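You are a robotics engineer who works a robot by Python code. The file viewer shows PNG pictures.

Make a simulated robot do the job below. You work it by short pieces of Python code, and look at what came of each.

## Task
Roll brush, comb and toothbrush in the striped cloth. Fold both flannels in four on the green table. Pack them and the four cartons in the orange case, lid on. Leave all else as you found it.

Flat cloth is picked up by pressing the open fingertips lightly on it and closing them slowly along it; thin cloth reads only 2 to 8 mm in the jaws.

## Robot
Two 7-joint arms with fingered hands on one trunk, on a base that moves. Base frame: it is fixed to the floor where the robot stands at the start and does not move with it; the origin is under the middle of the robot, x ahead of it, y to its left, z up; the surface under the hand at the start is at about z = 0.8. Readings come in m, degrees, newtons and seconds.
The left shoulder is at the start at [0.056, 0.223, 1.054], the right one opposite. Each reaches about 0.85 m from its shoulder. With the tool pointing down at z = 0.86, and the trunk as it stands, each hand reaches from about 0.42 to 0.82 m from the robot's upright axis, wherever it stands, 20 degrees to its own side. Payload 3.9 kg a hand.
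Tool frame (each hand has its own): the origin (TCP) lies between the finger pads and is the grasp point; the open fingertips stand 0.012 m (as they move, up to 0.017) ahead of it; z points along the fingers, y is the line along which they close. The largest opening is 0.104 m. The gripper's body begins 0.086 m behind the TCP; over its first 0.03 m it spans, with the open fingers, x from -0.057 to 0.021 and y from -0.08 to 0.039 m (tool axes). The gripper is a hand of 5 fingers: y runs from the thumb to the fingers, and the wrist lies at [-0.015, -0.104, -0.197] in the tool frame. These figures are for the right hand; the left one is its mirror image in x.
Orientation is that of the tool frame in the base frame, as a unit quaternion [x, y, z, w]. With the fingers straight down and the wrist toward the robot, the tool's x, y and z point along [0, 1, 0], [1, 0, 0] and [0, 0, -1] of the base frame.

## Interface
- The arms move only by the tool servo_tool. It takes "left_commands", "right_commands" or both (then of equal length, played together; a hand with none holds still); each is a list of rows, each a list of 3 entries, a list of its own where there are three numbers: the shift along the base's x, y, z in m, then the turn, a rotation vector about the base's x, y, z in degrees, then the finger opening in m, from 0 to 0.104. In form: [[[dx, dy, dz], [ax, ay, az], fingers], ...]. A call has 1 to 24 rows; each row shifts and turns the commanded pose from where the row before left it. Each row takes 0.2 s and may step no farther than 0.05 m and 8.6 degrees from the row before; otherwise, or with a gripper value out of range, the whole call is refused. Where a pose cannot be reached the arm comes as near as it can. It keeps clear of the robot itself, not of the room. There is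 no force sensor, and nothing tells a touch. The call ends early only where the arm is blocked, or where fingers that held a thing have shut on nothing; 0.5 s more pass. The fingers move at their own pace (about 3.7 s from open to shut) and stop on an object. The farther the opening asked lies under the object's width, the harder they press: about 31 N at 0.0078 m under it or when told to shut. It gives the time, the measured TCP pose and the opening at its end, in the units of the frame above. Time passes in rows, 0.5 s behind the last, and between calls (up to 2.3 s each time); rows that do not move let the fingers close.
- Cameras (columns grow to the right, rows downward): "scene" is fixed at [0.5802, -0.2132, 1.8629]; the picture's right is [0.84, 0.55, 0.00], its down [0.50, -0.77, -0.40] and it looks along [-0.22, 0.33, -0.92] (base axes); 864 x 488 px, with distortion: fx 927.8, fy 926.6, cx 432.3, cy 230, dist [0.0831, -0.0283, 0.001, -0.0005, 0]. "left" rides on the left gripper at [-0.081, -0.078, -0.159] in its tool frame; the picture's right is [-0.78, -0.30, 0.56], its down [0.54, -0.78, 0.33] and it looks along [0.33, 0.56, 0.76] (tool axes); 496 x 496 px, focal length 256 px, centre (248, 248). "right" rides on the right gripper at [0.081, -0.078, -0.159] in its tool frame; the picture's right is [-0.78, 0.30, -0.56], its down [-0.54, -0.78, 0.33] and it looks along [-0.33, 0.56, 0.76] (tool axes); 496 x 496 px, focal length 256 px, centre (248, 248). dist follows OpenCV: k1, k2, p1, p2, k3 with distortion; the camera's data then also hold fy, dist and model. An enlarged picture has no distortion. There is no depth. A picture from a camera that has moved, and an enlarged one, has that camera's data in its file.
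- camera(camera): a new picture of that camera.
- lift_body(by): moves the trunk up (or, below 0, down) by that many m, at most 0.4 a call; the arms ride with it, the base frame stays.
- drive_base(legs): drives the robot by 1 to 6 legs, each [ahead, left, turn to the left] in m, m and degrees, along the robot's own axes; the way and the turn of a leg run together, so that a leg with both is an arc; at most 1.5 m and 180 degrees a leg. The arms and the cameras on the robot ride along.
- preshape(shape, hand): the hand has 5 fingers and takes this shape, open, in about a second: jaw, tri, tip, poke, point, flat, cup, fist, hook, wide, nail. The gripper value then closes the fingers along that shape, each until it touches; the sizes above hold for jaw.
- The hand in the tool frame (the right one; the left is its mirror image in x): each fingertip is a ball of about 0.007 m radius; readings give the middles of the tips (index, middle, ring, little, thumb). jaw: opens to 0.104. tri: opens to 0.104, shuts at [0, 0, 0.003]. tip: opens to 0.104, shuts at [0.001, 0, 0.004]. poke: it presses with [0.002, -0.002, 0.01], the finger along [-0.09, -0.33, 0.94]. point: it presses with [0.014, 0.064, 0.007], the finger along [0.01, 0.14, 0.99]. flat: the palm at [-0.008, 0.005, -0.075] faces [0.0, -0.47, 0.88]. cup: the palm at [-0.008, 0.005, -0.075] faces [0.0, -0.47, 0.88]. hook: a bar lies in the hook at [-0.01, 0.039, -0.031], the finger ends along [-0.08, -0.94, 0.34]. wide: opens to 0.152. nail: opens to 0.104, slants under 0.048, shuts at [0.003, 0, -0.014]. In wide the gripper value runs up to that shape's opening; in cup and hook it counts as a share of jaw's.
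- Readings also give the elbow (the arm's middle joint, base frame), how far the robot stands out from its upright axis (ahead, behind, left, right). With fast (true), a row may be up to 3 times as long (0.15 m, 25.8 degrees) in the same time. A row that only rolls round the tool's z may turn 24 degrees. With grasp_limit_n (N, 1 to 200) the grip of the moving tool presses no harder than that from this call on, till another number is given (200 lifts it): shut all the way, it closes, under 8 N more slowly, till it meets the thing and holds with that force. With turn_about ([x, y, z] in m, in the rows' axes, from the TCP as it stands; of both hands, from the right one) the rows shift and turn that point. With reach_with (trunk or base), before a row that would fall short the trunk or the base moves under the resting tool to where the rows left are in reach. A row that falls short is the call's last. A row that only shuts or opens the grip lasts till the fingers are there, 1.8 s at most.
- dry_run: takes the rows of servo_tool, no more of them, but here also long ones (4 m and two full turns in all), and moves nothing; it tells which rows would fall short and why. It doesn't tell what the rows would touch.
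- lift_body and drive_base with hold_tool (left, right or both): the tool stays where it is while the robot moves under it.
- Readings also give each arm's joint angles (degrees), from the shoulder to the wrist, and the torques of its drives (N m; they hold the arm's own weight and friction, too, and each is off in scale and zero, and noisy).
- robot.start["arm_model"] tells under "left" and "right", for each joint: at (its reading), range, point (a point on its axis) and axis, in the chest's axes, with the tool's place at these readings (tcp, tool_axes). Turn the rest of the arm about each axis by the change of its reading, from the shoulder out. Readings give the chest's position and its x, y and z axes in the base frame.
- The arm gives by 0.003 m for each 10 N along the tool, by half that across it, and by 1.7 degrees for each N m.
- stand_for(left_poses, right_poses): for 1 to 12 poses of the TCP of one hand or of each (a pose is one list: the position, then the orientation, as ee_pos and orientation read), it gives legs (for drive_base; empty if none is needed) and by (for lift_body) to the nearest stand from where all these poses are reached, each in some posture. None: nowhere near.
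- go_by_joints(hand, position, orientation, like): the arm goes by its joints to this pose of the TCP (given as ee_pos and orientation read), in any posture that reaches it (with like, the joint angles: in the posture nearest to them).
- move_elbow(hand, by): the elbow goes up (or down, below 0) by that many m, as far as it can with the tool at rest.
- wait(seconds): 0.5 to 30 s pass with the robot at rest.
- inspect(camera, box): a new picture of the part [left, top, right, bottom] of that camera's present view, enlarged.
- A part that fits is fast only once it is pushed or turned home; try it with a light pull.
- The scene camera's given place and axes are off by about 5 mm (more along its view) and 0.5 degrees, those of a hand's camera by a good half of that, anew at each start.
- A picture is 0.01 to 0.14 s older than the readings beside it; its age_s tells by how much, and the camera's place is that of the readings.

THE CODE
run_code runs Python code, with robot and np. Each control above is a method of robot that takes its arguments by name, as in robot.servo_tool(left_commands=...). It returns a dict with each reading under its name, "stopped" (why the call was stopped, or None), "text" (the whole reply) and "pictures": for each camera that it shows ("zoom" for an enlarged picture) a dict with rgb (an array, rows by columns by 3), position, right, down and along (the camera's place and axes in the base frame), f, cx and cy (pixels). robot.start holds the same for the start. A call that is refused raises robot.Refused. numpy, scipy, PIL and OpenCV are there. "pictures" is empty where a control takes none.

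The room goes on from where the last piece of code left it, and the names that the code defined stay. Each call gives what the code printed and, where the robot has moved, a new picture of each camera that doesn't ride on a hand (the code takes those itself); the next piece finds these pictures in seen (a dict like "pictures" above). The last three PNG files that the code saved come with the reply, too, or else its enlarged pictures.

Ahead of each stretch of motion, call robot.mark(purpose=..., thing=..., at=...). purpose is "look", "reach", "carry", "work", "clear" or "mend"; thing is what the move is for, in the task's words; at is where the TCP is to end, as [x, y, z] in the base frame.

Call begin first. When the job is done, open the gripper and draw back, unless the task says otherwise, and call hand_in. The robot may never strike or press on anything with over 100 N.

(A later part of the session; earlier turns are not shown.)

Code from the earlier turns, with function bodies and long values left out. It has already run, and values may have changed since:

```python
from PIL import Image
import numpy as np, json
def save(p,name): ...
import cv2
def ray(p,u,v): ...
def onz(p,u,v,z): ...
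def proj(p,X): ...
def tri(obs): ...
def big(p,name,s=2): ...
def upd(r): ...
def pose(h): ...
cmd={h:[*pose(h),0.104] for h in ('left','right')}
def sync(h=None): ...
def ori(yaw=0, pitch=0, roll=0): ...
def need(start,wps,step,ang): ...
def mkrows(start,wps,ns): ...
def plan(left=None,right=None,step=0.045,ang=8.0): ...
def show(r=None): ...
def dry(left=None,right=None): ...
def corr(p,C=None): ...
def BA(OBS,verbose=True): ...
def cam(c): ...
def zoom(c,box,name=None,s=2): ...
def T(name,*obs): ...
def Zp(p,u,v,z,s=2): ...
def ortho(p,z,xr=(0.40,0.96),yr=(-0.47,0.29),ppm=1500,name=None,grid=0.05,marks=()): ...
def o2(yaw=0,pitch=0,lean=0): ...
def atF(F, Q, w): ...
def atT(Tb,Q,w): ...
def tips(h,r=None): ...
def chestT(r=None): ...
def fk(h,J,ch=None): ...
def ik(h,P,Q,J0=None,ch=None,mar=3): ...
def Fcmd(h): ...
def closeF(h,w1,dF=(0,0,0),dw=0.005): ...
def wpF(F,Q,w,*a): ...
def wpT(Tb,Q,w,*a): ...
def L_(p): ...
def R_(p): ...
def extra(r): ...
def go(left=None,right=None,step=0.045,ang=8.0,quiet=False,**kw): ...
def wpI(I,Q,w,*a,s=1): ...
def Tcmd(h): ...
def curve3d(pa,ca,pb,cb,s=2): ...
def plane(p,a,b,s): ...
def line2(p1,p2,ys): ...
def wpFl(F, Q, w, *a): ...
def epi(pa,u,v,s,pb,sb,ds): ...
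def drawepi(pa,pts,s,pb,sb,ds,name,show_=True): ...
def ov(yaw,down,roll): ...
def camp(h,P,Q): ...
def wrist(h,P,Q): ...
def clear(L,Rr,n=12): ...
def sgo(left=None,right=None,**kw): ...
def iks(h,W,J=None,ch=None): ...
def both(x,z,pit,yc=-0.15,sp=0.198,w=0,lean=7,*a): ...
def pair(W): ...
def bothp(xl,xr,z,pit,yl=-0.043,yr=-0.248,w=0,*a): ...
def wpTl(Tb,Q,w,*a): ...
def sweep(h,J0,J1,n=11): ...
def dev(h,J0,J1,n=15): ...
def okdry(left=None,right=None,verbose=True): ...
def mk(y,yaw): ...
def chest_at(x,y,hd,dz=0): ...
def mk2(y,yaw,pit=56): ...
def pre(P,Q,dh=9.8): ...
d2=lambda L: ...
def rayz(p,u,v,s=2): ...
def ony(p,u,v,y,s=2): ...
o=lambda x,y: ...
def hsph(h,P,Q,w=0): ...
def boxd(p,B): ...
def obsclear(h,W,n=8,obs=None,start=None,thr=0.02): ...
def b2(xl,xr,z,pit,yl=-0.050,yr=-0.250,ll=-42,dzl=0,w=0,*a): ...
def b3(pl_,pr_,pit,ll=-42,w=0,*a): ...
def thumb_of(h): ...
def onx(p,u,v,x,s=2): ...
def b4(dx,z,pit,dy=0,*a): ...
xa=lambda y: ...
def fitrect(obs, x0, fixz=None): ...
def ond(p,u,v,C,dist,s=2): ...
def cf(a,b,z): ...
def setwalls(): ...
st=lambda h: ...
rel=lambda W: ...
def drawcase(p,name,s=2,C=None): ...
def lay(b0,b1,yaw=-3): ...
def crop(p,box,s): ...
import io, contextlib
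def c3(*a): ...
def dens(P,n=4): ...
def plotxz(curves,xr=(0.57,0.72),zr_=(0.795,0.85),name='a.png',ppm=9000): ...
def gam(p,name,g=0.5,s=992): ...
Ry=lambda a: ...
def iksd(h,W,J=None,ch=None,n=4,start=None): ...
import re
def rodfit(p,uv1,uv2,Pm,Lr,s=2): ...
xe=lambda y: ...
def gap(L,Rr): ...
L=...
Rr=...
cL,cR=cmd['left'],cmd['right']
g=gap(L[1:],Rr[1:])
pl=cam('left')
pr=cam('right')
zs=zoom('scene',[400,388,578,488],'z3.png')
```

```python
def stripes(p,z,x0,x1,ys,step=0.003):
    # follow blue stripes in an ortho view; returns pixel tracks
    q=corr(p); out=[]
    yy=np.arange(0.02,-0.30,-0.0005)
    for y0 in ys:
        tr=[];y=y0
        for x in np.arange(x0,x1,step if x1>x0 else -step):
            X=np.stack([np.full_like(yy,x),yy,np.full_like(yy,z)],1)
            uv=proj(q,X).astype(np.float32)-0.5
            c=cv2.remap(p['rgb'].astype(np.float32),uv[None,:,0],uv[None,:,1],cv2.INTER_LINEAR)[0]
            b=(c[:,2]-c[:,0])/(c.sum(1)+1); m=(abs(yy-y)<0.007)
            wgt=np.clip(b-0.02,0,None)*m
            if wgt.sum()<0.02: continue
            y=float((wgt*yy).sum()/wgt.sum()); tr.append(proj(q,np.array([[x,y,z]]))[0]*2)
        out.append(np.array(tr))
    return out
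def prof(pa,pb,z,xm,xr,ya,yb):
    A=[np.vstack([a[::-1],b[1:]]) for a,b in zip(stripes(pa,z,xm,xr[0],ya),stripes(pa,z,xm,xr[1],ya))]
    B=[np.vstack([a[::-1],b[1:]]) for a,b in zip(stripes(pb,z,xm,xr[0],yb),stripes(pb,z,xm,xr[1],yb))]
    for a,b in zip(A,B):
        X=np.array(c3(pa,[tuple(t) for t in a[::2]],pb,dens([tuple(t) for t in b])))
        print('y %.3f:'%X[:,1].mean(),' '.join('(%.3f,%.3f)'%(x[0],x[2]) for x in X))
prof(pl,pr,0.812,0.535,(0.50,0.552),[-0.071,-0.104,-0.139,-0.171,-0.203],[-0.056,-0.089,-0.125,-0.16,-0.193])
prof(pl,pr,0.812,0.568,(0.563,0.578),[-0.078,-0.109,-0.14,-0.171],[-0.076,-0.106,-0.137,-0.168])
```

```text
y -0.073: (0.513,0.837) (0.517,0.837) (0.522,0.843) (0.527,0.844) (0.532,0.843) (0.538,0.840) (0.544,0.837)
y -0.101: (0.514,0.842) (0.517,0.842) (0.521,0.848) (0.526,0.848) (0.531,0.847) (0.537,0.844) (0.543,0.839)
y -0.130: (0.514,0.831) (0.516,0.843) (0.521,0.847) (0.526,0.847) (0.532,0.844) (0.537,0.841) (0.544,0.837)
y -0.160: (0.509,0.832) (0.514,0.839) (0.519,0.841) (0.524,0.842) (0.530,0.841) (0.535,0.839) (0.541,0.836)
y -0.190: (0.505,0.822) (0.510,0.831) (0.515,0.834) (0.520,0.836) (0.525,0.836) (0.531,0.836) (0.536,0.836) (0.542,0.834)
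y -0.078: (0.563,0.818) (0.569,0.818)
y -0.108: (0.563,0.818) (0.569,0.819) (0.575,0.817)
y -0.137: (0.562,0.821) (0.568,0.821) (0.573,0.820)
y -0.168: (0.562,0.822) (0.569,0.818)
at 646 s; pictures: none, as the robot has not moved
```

```python
L=[(np.array([0.538,-0.044,0.860]),o2(-14,-2,-10),0),(np.array([0.512,-0.044,0.872]),o2(-15,10,-8),0),(np.array([0.478,-0.044,0.866]),o2(-15,20,-6),0),(np.array([0.452,-0.044,0.842]),o2(-15,26,-6),0),(np.array([0.443,-0.044,0.824]),o2(-15,28,-6),0)]
Rr=[(np.array([0.536,-0.200,0.858]),o2(12,-2,10),0),(np.array([0.509,-0.200,0.870]),o2(13,10,8),0),(np.array([0.474,-0.200,0.864]),o2(13,20,6),0),(np.array([0.447,-0.200,0.841]),o2(13,26,6),0),(np.array([0.438,-0.200,0.824]),o2(13,28,6),0)]
assert gap(L,Rr)>0.014
robot.mark(purpose='mend',thing='striped cloth',at=[0.438,-0.2,0.824])
sgo(left=L,right=Rr,step=0.014,grasp_limit_n=15)
pl=cam('left'); pr=cam('right'); gam(pl,'l.png',0.8); gam(pr,'r.png',0.8)
zs=zoom('scene',[380,388,558,488],'z3.png')
```

```text
least gap (np.float64(0.029), 'cam', 'cam', 0.09) largest TCP distance 0.156
left [ 0.4407 -0.0429  0.8241] err mm [-2.3  1.1  0.1] deg [0.2 0.1 0. ] w 0.0 J [13.1, 26.4, -61.3, 128.9, -27.0, -65.6, 58.8] elb [0.168, 0.312, 0.868]
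right [ 0.4375 -0.2005  0.824 ] err mm [-0.5 -0.5  0. ] deg [ 0.1 -0.2  0.2] w 0.0017 J [26.5, 65.0, -74.7, 136.5, -29.3, -53.0, 91.7] elb [0.168, -0.553, 1.022]
t 649.4 base [0.0787, -0.042, 0.1] chest [0.0622, -0.0416, 1.1636]
at 649 s; pictures: scene, l.png, r.png, z3.png
```

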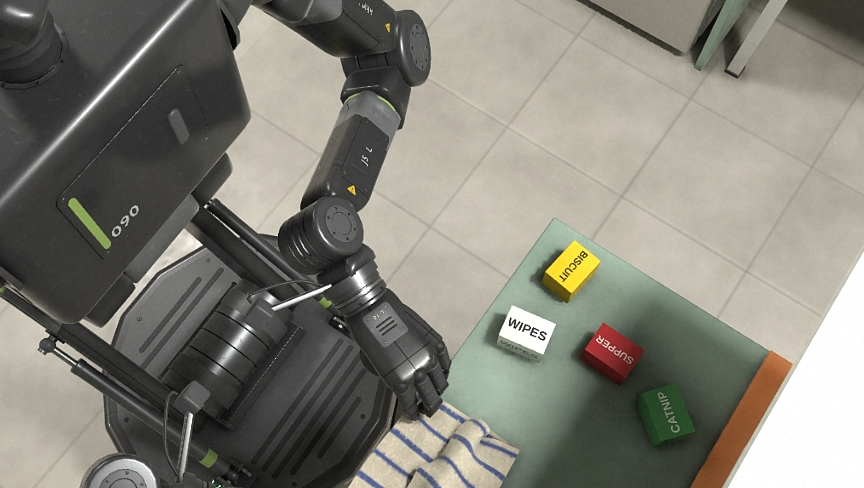

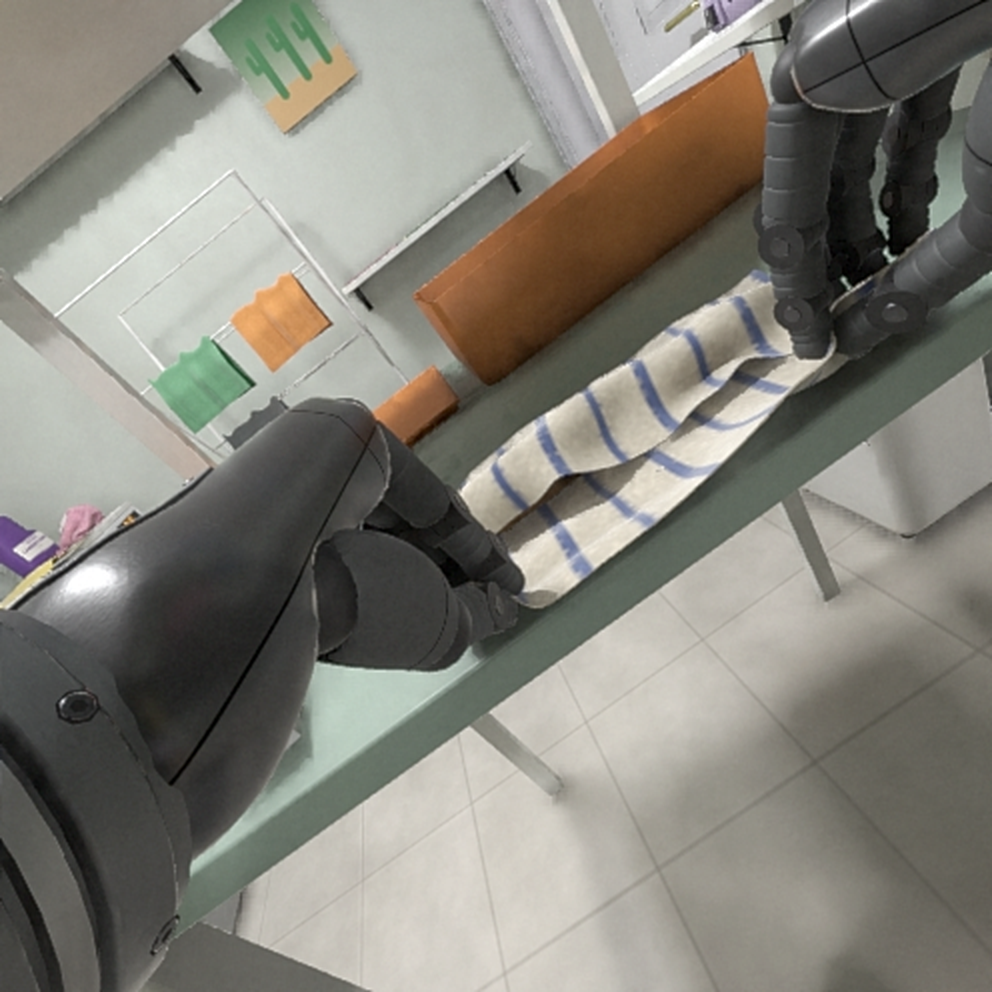

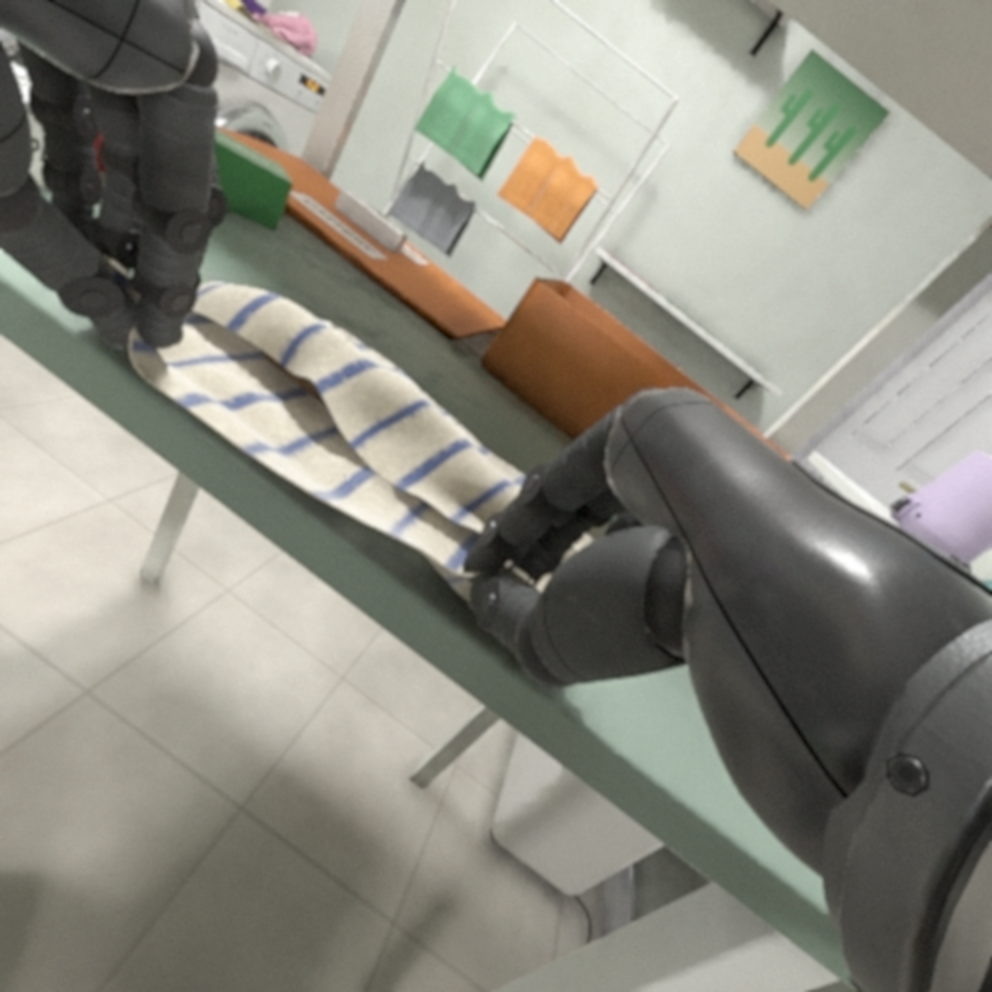

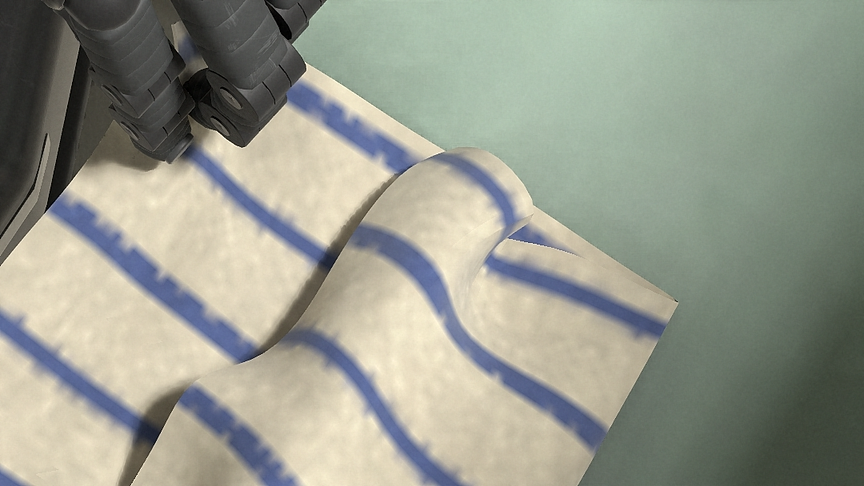

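```python
zl=zoom('left',[220,130,400,310],'z1.png'); gam(zl,'z1.png',0.8)
zr=zoom('right',[80,120,260,300],'z2.png'); gam(zr,'z2.png',0.8)
```

```text
at 649 s; pictures: z1.png, z2.png
```

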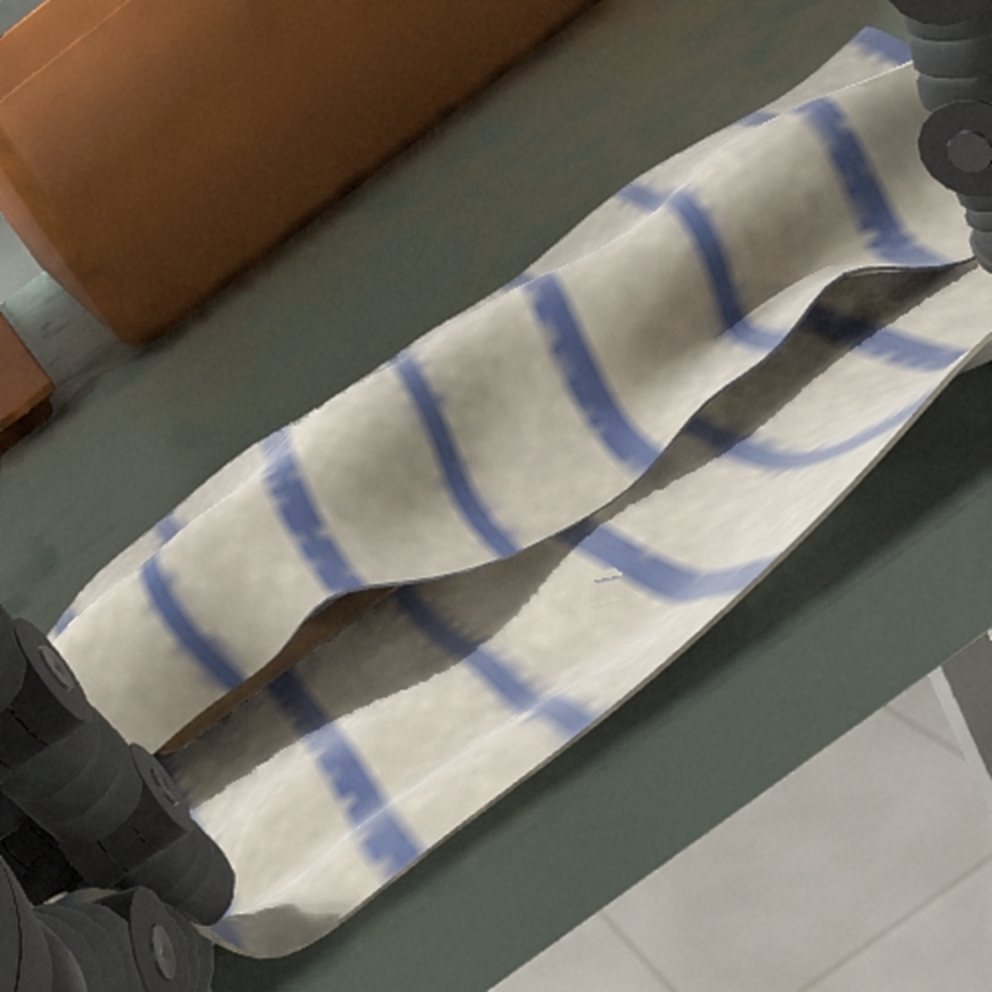

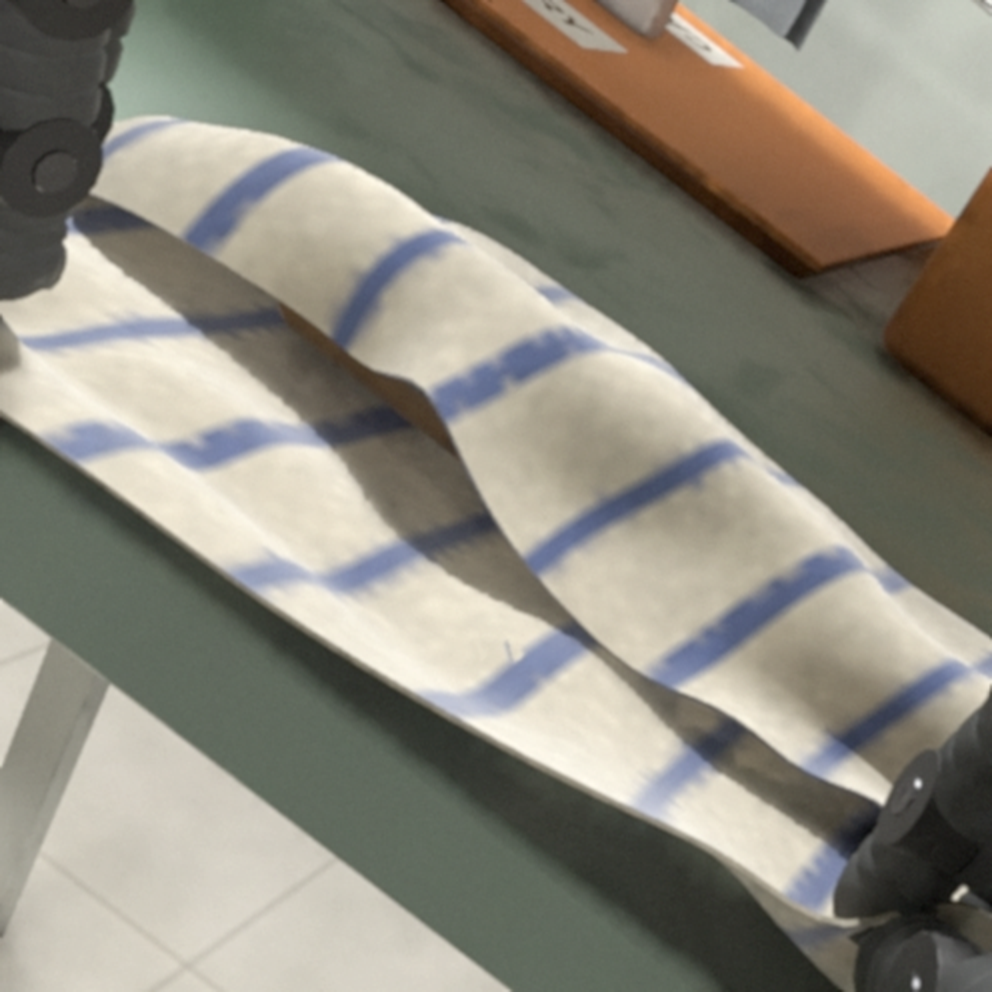

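```python
for nm,a,b in (('e3',(232,683),(342,345)),('e4',(345,590),(440,408)),('e5',(508,555),(532,570)),('e6',(643,468),(660,682)),('e7',(765,345),(815,772))):
    T(nm,(zl,*a,2),(zr,*b,2))
for nm,a,b in (('c3',(153,565),(445,235)),('c4',(278,440),(585,340)),('c5',(402,358),(732,448)),('c6',(540,282),(845,555)),('c7',(683,200),(955,667))):
    T(nm,(zl,*a,2),(zr,*b,2))
print('brush base',[Zp(zl,u,v,0.804).round(4) for u,v in ((175,752),(395,592))],[Zp(zr,u,v,0.804).round(4) for u,v in ((282,320),(450,452))])
for u,v in ((677,302),(605,445),(582,486)): print('far',Zp(zs,u,v,0.808,1).round(4))
def trk(pa,a,pb,b):
    X=np.array(c3(pa,a,pb,dens(b))); print('y %.3f:'%X[:,1].mean(),' '.join('(%.3f,%.3f)'%(x[0],x[2]) for x in X))
trk(zl,[(232,683),(205,655),(175,625),(157,595),(153,567)],zr,[(342,345),(358,310),(385,272),(415,248),(445,235)])
trk(zl,[(508,555),(480,525),(455,480),(438,430),(420,390),(402,358)],zr,[(532,570),(570,537),(620,505),(670,478),(710,455),(735,448)])
trk(zl,[(643,468),(612,435),(588,390),(565,340),(540,282)],zr,[(660,682),(700,650),(750,610),(800,575),(845,555)])
```

```text
e3 [ 0.4979 -0.0687  0.8145] [[1.5, 1.8], [1.5, -1.8]]
e4 [ 0.4864 -0.0929  0.822 ] [[1.0, 1.3], [1.0, -1.3]]
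e5 [ 0.486 -0.119  0.808] [[1.2, 1.5], [1.2, -1.5]]
e6 [ 0.4874 -0.147   0.8044] [[1.1, 1.3], [1.1, -1.3]]
e7 [ 0.4915 -0.1775  0.8062] [[1.4, 1.8], [1.4, -1.8]]
c3 [ 0.5112 -0.0705  0.8363] [[0.8, 1.0], [0.8, -1.0]]
c4 [ 0.5091 -0.1012  0.8393] [[4.1, 5.2], [3.9, -5.5]]
c5 [ 0.5208 -0.1302  0.8335] [[1.7, 2.3], [1.7, -2.3]]
c6 [ 0.5183 -0.1583  0.8303] [[0.6, 0.8], [0.6, -0.7]]
c7 [ 0.5139 -0.1866  0.8276] [[0.6, 0.8], [0.6, -0.8]]
brush base [array([ 0.5107, -0.0523,  0.804 ]), array([ 0.5076, -0.103 ,  0.804 ])] [array([ 0.5092, -0.0512,  0.804 ]), array([ 0.5072, -0.0898,  0.804 ])]
far [ 0.5653 -0.0118  0.808 ]
far [ 0.5683 -0.0482  0.808 ]
far [ 0.5686 -0.0588  0.808 ]
y -0.068: (0.497,0.816) (0.500,0.822) (0.505,0.828) (0.511,0.832) (0.512,0.836)
y -0.124: (0.487,0.808) (0.494,0.812) (0.502,0.818) (0.508,0.825) (0.514,0.830) (0.522,0.833)
y -0.152: (0.488,0.805) (0.497,0.808) (0.503,0.815) (0.509,0.823) (0.518,0.830)
at 649 s; pictures: none, as the robot has not moved
```

```python
L=[(np.array([0.455,-0.044,0.850]),o2(-15,25,-6),0),(np.array([0.482,-0.044,0.872]),o2(-15,18,-7),0),(np.array([0.513,-0.044,0.877]),o2(-15,8,-8),0),(np.array([0.543,-0.044,0.864]),o2(-14,-2,-10),0),(np.array([0.566,-0.044,0.846]),o2(-14,-10,-10),0),(np.array([0.598,-0.044,0.836]),o2(-14,-12,-10),0,0.007)]
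Rr=[(np.array([0.451,-0.200,0.849]),o2(13,25,6),0),(np.array([0.479,-0.200,0.870]),o2(13,18,7),0),(np.array([0.510,-0.200,0.875]),o2(13,8,8),0),(np.array([0.541,-0.200,0.862]),o2(12,-2,10),0),(np.array([0.565,-0.200,0.843]),o2(12,-10,10),0),(np.array([0.598,-0.200,0.834]),o2(12,-12,10),0,0.007)]
assert gap(L,Rr)>0.014
robot.mark(purpose='work',thing='striped cloth',at=[0.598,-0.2,0.834])
sgo(left=L,right=Rr,step=0.014,grasp_limit_n=15)
pl=cam('left'); pr=cam('right'); gam(pl,'l.png',0.7); gam(pr,'r.png',0.7)
a=ortho(pl,0.812,(0.48,0.64),(-0.28,0.02),3200,None,0.02); b=ortho(pr,0.812,(0.48,0.64),(-0.28,0.02),3200,None,0.02)
Image.fromarray(np.vstack([np.array(a),np.array(b)])).save('o.png')
```

```text
least gap (np.float64(0.025), 'cam', 'cam', 6.0) largest TCP distance 0.156
left [ 0.5965 -0.0431  0.8357] err mm [-1.5  0.9 -0.3] deg [-0.1 -0.4 -0.2] w 0.0 J [49.0, 11.0, -46.4, 87.4, 33.5, -85.9, 38.1] elb [0.348, 0.229, 0.947]
right [ 0.5968 -0.2003  0.8334] err mm [-1.2 -0.3 -0.6] deg [ 0.2 -0.4  0.1] w 0.0017 J [66.2, 43.3, -73.5, 94.8, 61.5, -63.7, 43.1] elb [0.329, -0.475, 1.054]
t 654.6 base [0.0787, -0.042, 0.1] chest [0.065, -0.0416, 1.1629]
at 655 s; pictures: scene, l.png, r.png, o.png
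```

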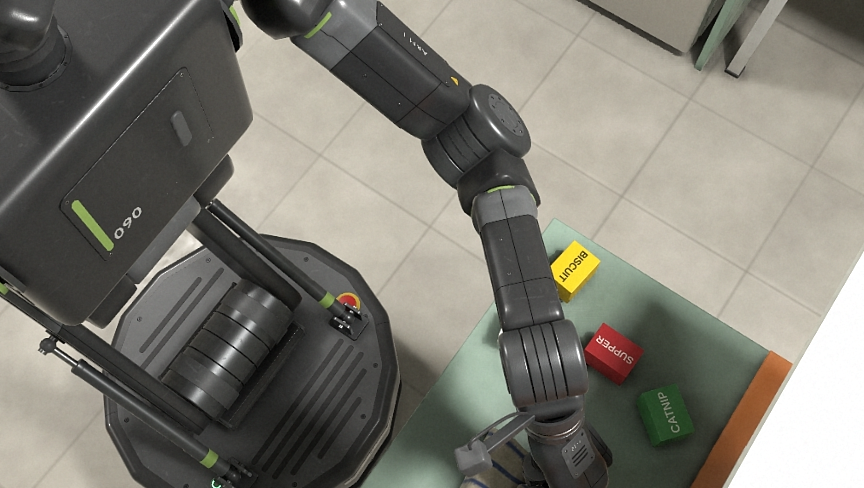

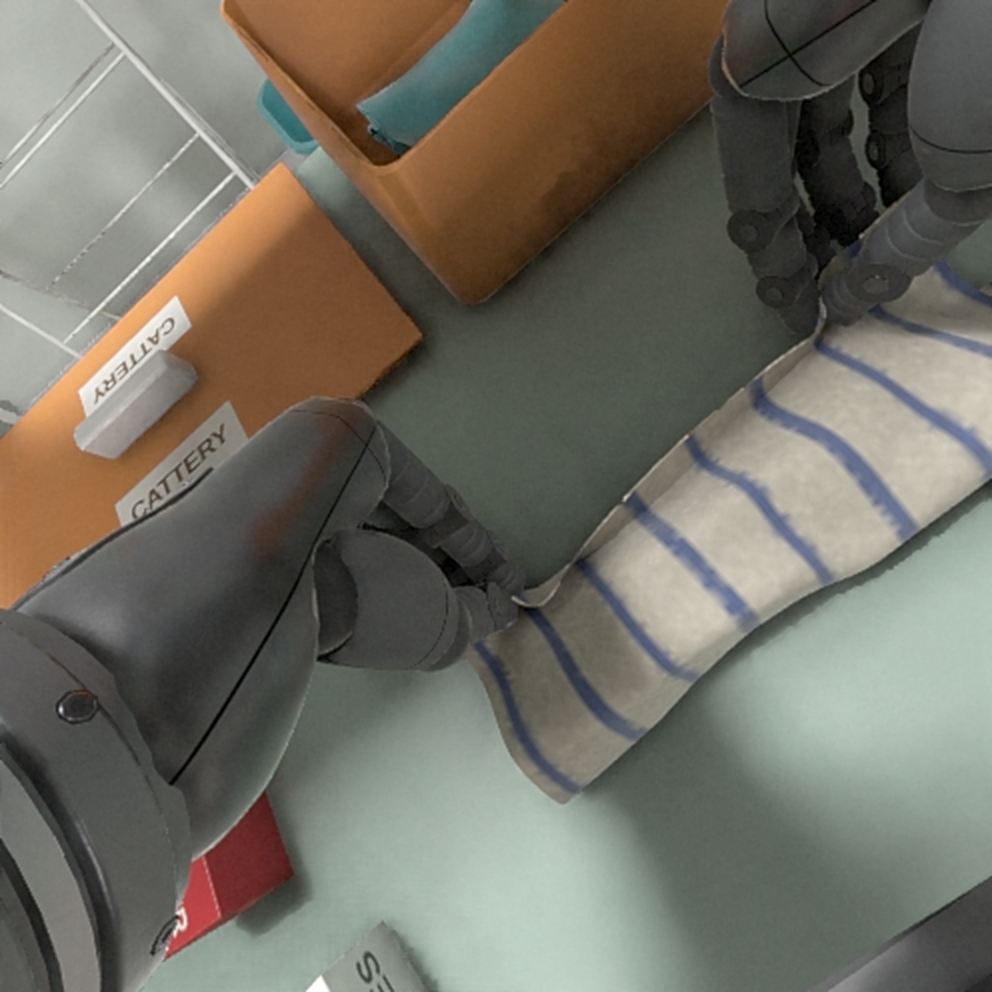

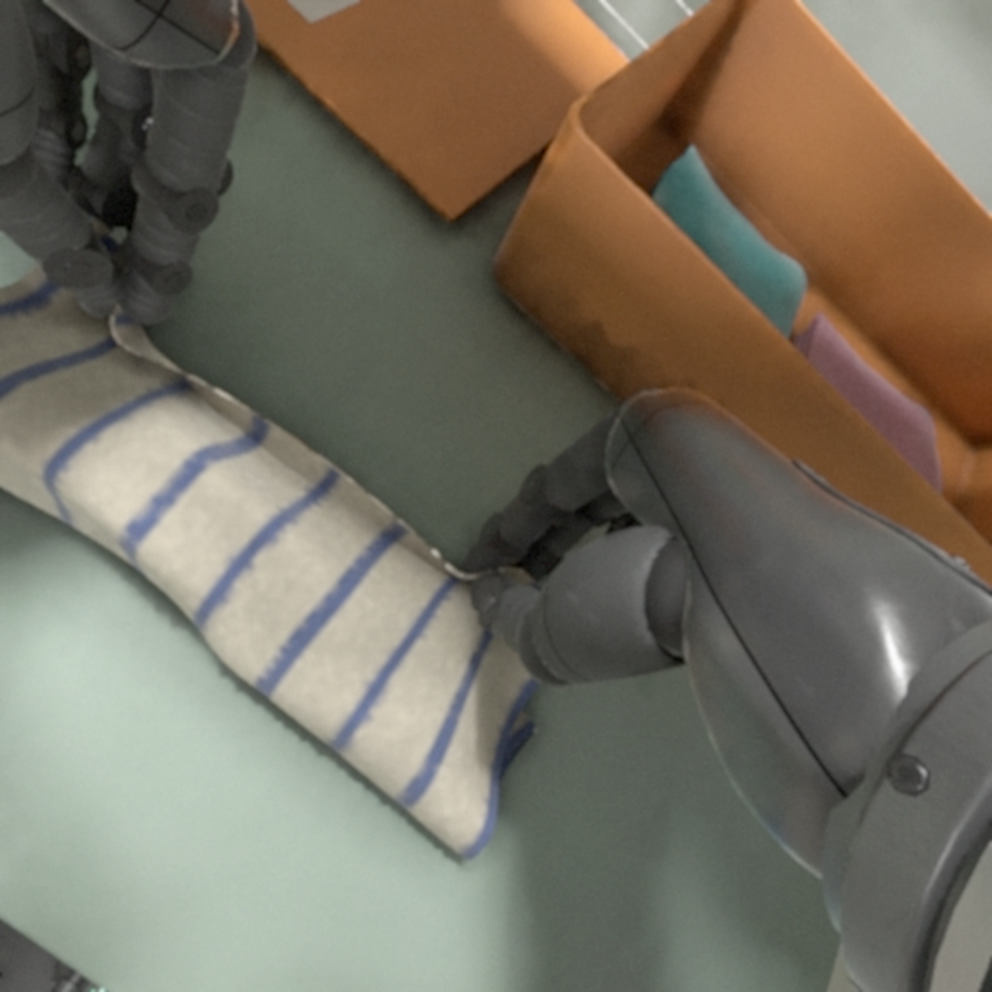

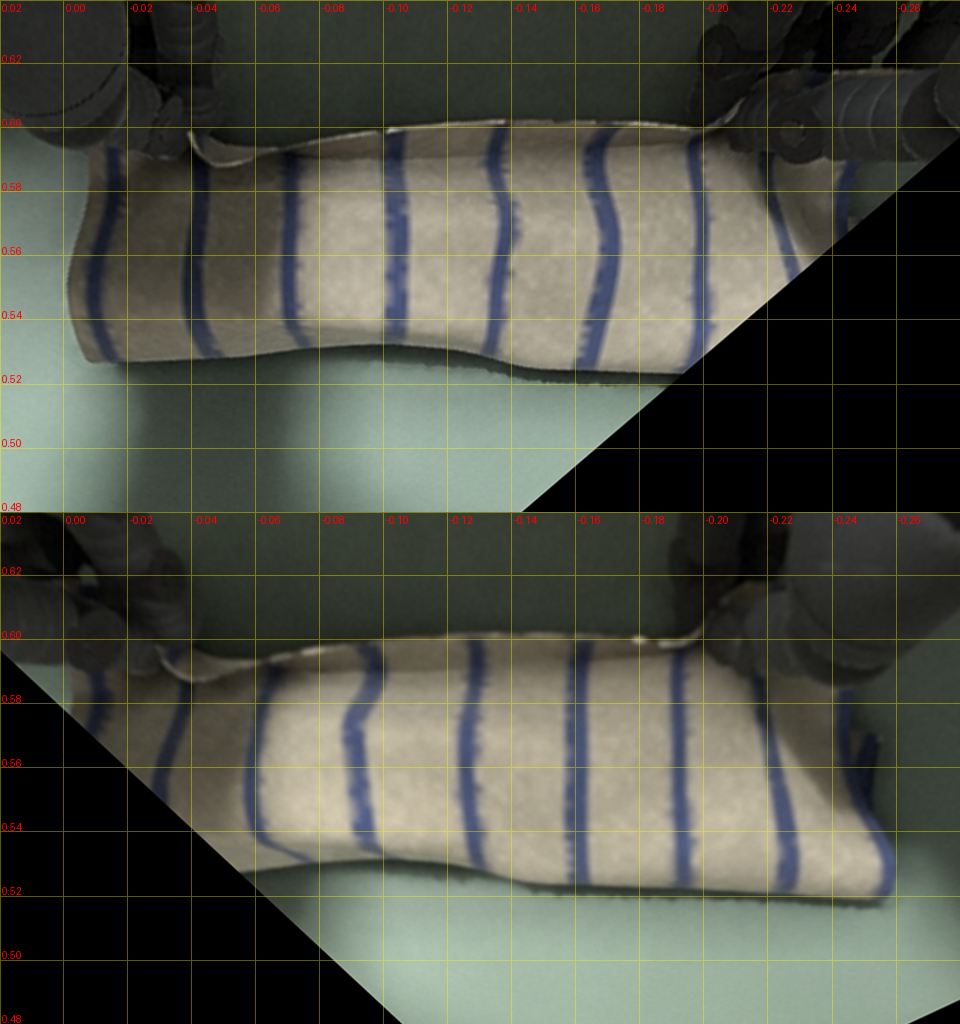

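```python
prof(pl,pr,0.812,0.56,(0.522,0.602),[-0.071,-0.104,-0.137,-0.169,-0.199],[-0.06,-0.092,-0.126,-0.161,-0.193])
zr=zoom('right',[200,310,330,440],'z2.png'); gam(zr,'z2.png',0.6)
zs=zoom('scene',[420,388,598,488],'z3.png')
```

```text
y -0.073: (0.536,0.837) (0.539,0.835) (0.545,0.838) (0.550,0.839) (0.555,0.839) (0.560,0.838) (0.566,0.837) (0.571,0.835) (0.577,0.832) (0.584,0.827)
y -0.101: (0.535,0.830) (0.539,0.835) (0.545,0.837) (0.550,0.839) (0.555,0.841) (0.560,0.842) (0.565,0.843) (0.570,0.842) (0.577,0.834) (0.584,0.826) (0.589,0.827)
y -0.131: (0.531,0.821) (0.537,0.827) (0.542,0.831) (0.547,0.833) (0.553,0.836) (0.558,0.839) (0.563,0.841) (0.568,0.841) (0.574,0.836) (0.581,0.829) (0.587,0.825) (0.592,0.828)
y -0.161: (0.524,0.815) (0.531,0.822) (0.536,0.826) (0.542,0.830) (0.547,0.833) (0.553,0.835) (0.558,0.837) (0.563,0.837) (0.569,0.835) (0.575,0.832) (0.581,0.828) (0.587,0.825) (0.592,0.827)
y -0.190: (0.524,0.813) (0.531,0.824) (0.536,0.827) (0.542,0.828) (0.548,0.828) (0.553,0.829) (0.559,0.830) (0.564,0.830) (0.569,0.830) (0.575,0.829) (0.581,0.828) (0.587,0.825) (0.593,0.824)
at 655 s; pictures: z2.png, z3.png
```

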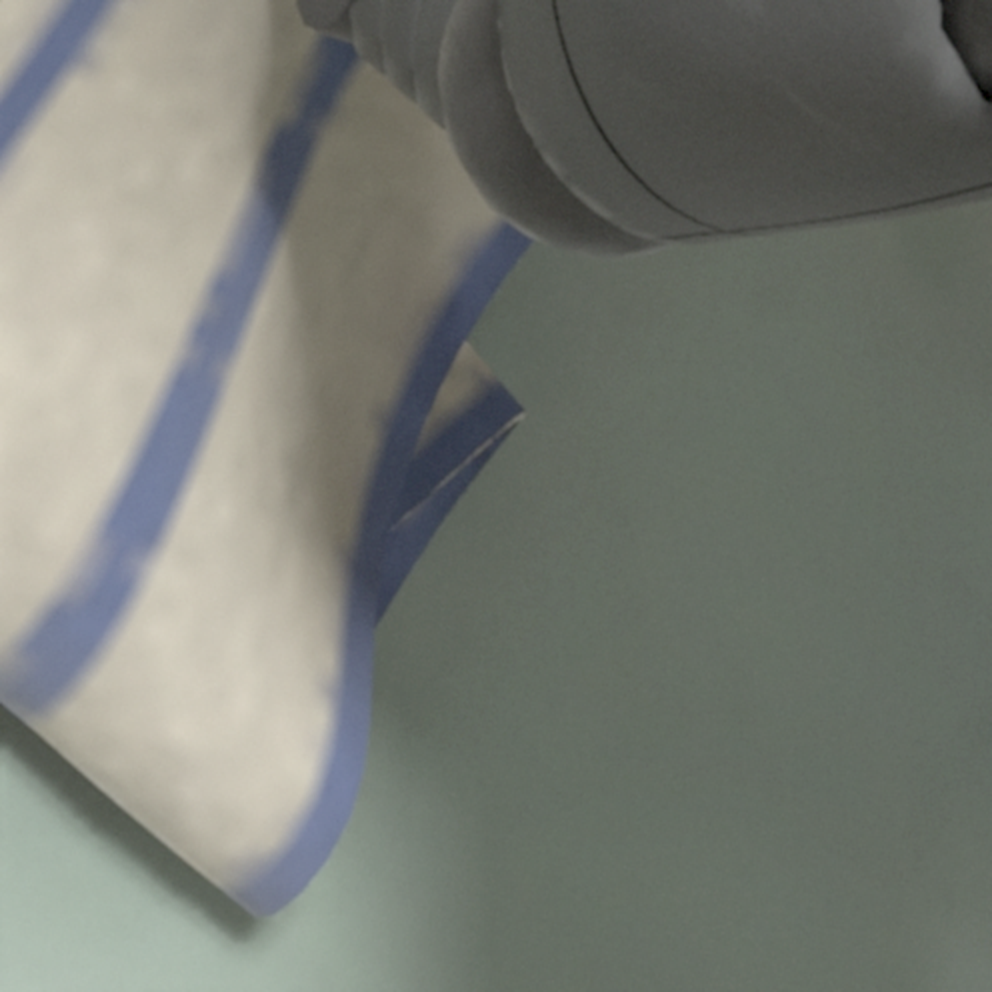

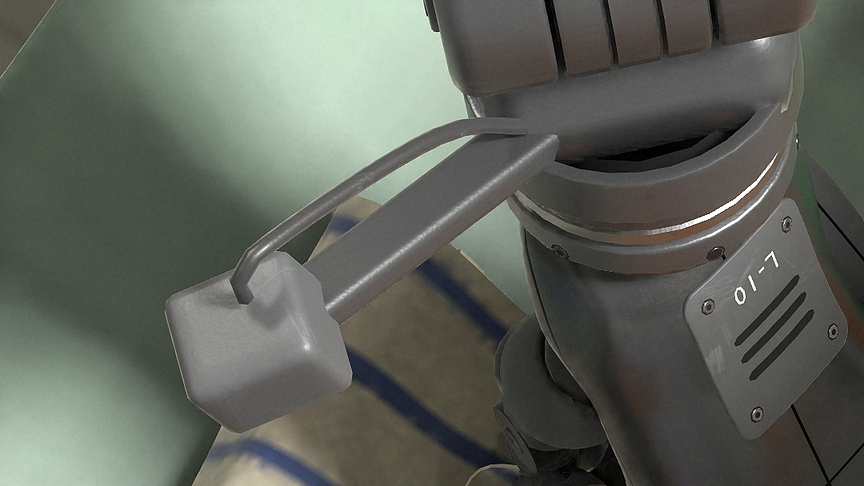

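```python
L=[(np.array([0.603,-0.044,0.826]),o2(-14,-19,-11),0,0.005),(np.array([0.602,-0.044,0.8165]),o2(-14,-25,-12),0,0.005)]
Rr=[(np.array([0.604,-0.200,0.825]),o2(12,-19,11),0,0.005),(np.array([0.604,-0.200,0.8165]),o2(12,-25,12),0,0.005)]
assert gap(L,Rr)>0.014
obsclear('left',L); obsclear('right',Rr); iks('left',L); iks('right',Rr)
robot.mark(purpose='work',thing='striped cloth',at=[0.604,-0.2,0.8165])
sgo(left=L,right=Rr,grasp_limit_n=15)
pl=cam('left'); pr=cam('right'); gam(pl,'l.png',0.7); gam(pr,'r.png',0.7)
prof(pl,pr,0.812,0.56,(0.522,0.602),[-0.071,-0.104,-0.137,-0.169,-0.199],[-0.06,-0.092,-0.126,-0.161,-0.193])
```

```text
least gap (np.float64(0.017), 'cam', 'cam', 1.91) largest TCP distance 0.156
left {'table': (0.0014, 't_m', np.float64(2.0))}
right {'table': (0.0014, 't_m', np.float64(2.0))}
left [ 0.603 -0.044  0.826] [ 52.   8. -45.  77.  38. -88.  35.] 0.0 0.0 elb [0.36 0.21 0.96] wr [0.58 0.02 1.04]
left [ 0.602 -0.044  0.816] [ 54.   5. -45.  70.  41. -90.  33.] 0.0 0.0 elb [0.37 0.2  0.97] wr [0.6  0.01 1.03]
right [ 0.604 -0.2    0.825] [ 68.  38. -74.  85.  68. -69.  38.] 0.0 0.0 elb [ 0.35 -0.45  1.05] wr [ 0.58 -0.26  1.04]
right [ 0.604 -0.2    0.816] [ 69.  35. -74.  78.  73. -72.  34.] 0.0 0.0 elb [ 0.36 -0.44  1.05] wr [ 0.6  -0.26  1.03]
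left [ 0.5998 -0.043   0.8167] err mm [-2.2  1.   0.2] deg [ 0.2 -0.1 -0.4] w 0.0 J [53.7, 5.8, -44.9, 71.2, 40.8, -90.4, 33.5] elb [0.367, 0.201, 0.966]
right [ 0.6029 -0.2006  0.8165] err mm [-1.1 -0.6  0. ] deg [ 0.4 -0.1  0. ] w 0.0017 J [68.4, 35.7, -73.6, 79.1, 73.1, -71.9, 34.4] elb [0.356, -0.441, 1.052]
t 656.1 base [0.0787, -0.042, 0.1] chest [0.0655, -0.0416, 1.1629]
y -0.071: (0.549,0.847) (0.549,0.838) (0.554,0.839) (0.559,0.840) (0.564,0.840) (0.569,0.838) (0.574,0.836) (0.579,0.832) (0.584,0.825) (0.590,0.816)
y -0.100: (0.544,0.835) (0.548,0.837) (0.554,0.838) (0.559,0.839) (0.564,0.837) (0.569,0.837) (0.574,0.837) (0.579,0.836) (0.585,0.831) (0.590,0.821)
y -0.130: (0.541,0.830) (0.548,0.836) (0.553,0.837) (0.559,0.837) (0.564,0.836) (0.569,0.835) (0.574,0.834) (0.579,0.832) (0.584,0.827) (0.590,0.817) (0.596,0.816)
y -0.160: (0.533,0.823) (0.541,0.831) (0.547,0.834) (0.553,0.834) (0.558,0.834) (0.563,0.833) (0.568,0.832) (0.574,0.830) (0.579,0.827) (0.584,0.822) (0.590,0.815) (0.596,0.814)
y -0.190: (0.540,0.827) (0.547,0.832) (0.552,0.831) (0.557,0.830) (0.562,0.828) (0.568,0.826) (0.573,0.824) (0.579,0.821) (0.584,0.818) (0.590,0.814) (0.596,0.810)
at 656 s; pictures: scene, l.png, r.png
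```

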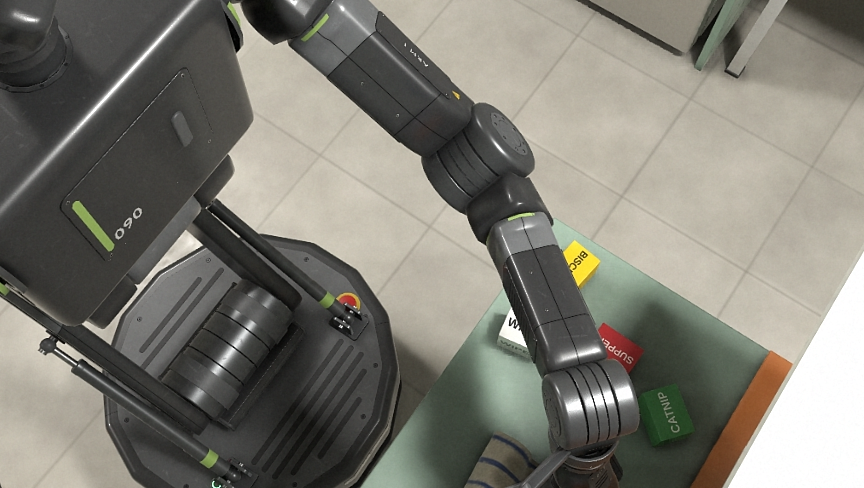

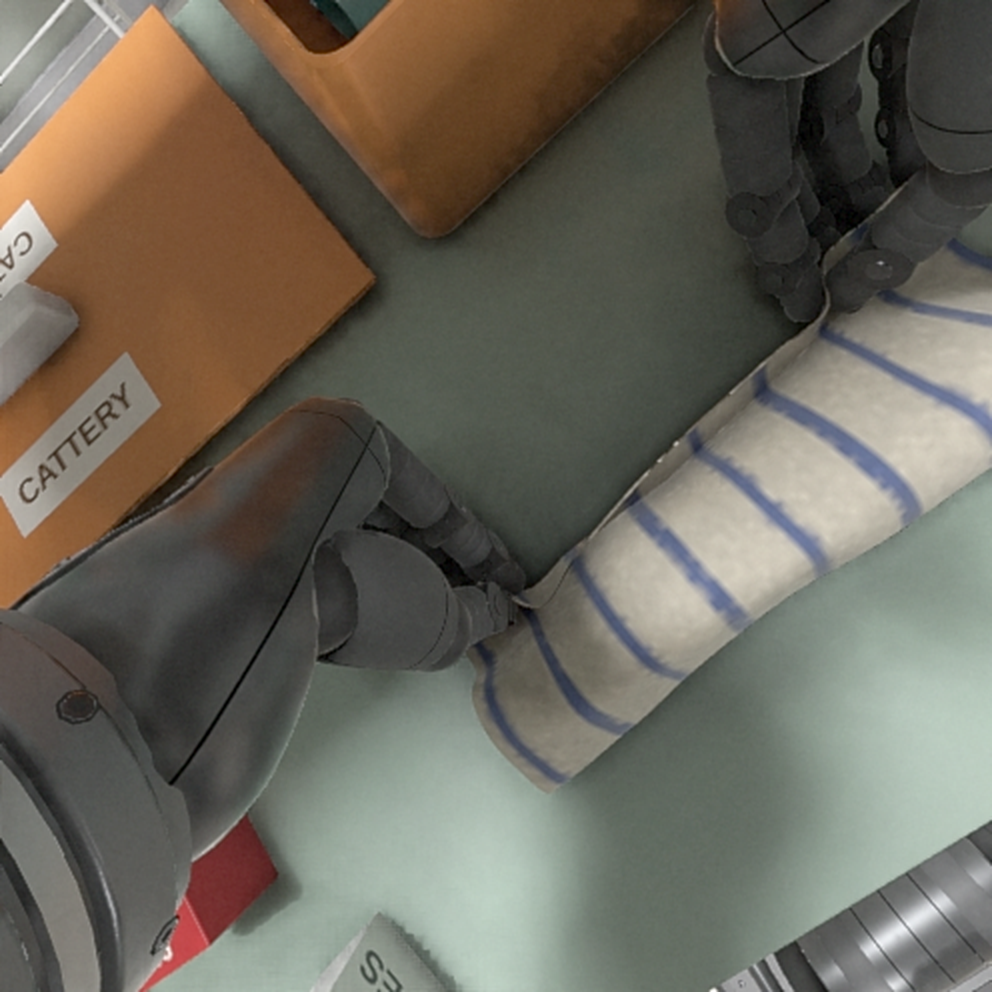

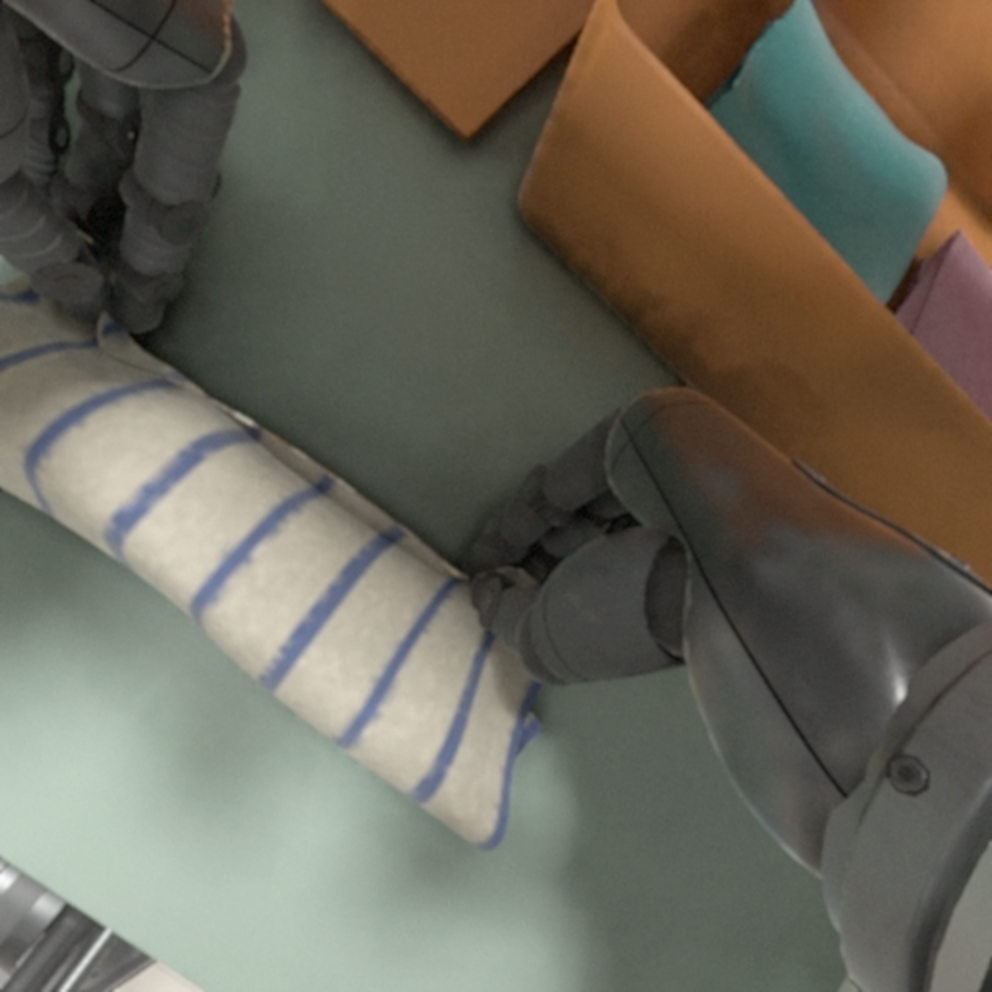

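```python
TL_,TR_=thumb_of('left'),thumb_of('right'); QL,QR=cmd['left'][1],cmd['right'][1]
print(TL_,TR_)
QL2=o2(-14,-12,-11); QR2=o2(12,-12,11)
L=[wpT(TL_+[0.001,0,0.0],o2(-14,-18,-11),0.008,0.02,2),wpT(TL_+[0.003,0,0.0],QL2,0.022,0.02,3),wpT(TL_+[0.009,0.002,0.016],QL2,0.028,0.006),wpT(TL_+[0.008,0.012,0.05],o2(-16,-4,-12),0.034,0.02)]
Rr=[wpT(TR_+[0.001,0,0.0],o2(12,-18,11),0.008,0.02,2),wpT(TR_+[0.003,0,0.0],QR2,0.022,0.02,3),wpT(TR_+[0.009,-0.002,0.016],QR2,0.028,0.006),wpT(TR_+[0.006,-0.008,0.05],o2(12,-4,11),0.04,0.02)]
assert gap(L,Rr)>0.014
obsclear('left',L); obsclear('right',Rr)
for w in Rr: print(w[0].round(4),(w[0]+w[1].apply([0,w[2]/2+0.007,0.004])).round(4))
```

```text
[ 0.5945 -0.0428  0.8168] [ 0.5965 -0.201   0.8168]
least gap (np.float64(0.017), 'cam', 'cam', 0.09) largest TCP distance 0.167
left {'table': (-0.0002, 't_m', np.float64(1.86))}
right {'table': (-0.0002, 't_m', np.float64(1.86))}
[ 0.6087 -0.1992  0.8162] [ 0.6176 -0.1965  0.8091]
[ 0.6174 -0.1977  0.8159] [ 0.6337 -0.1935  0.8084]
[ 0.6263 -0.1991  0.8313] [ 0.6454 -0.1943  0.8231]
[ 0.6291 -0.2039  0.8679] [ 0.655  -0.1976  0.8621]
at 656 s; pictures: none, as the robot has not moved
```

```python
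up=np.array([0,0,0.0012])
L=[(w[0]+up,*w[1:]) for w in L]; Rr=[(w[0]+up,*w[1:]) for w in Rr]
robot.mark(purpose='clear',thing='striped cloth roll',at=Rr[-1][0].round(3).tolist())
sgo(left=L,right=Rr)
pl=cam('left'); pr=cam('right'); gam(pl,'l.png',0.7); gam(pr,'r.png',0.7)
a=ortho(pl,0.812,(0.50,0.66),(-0.28,0.02),3200,None,0.02); b=ortho(pr,0.812,(0.50,0.66),(-0.28,0.02),3200,None,0.02)
Image.fromarray(np.vstack([np.array(a),np.array(b)])).save('o.png')
```

```text
left [ 0.6242 -0.0351  0.869 ] err mm [-1.7  1.7 -0.3] deg [ 0.2 -0.4 -0. ] w 0.0344 J [49.7, 13.0, -43.3, 89.5, 33.7, -80.8, 34.6] elb [0.349, 0.242, 0.953]
right [ 0.6269 -0.2045  0.8688] err mm [-2.2 -0.6 -0.3] deg [ 0.4 -0.  -0.1] w 0.0393 J [67.4, 44.8, -71.1, 95.1, 60.0, -59.2, 42.3] elb [0.326, -0.482, 1.063]
t 658.6 base [0.0787, -0.042, 0.1] chest [0.0648, -0.0415, 1.1636]
at 659 s; pictures: scene, l.png, r.png, o.png
```

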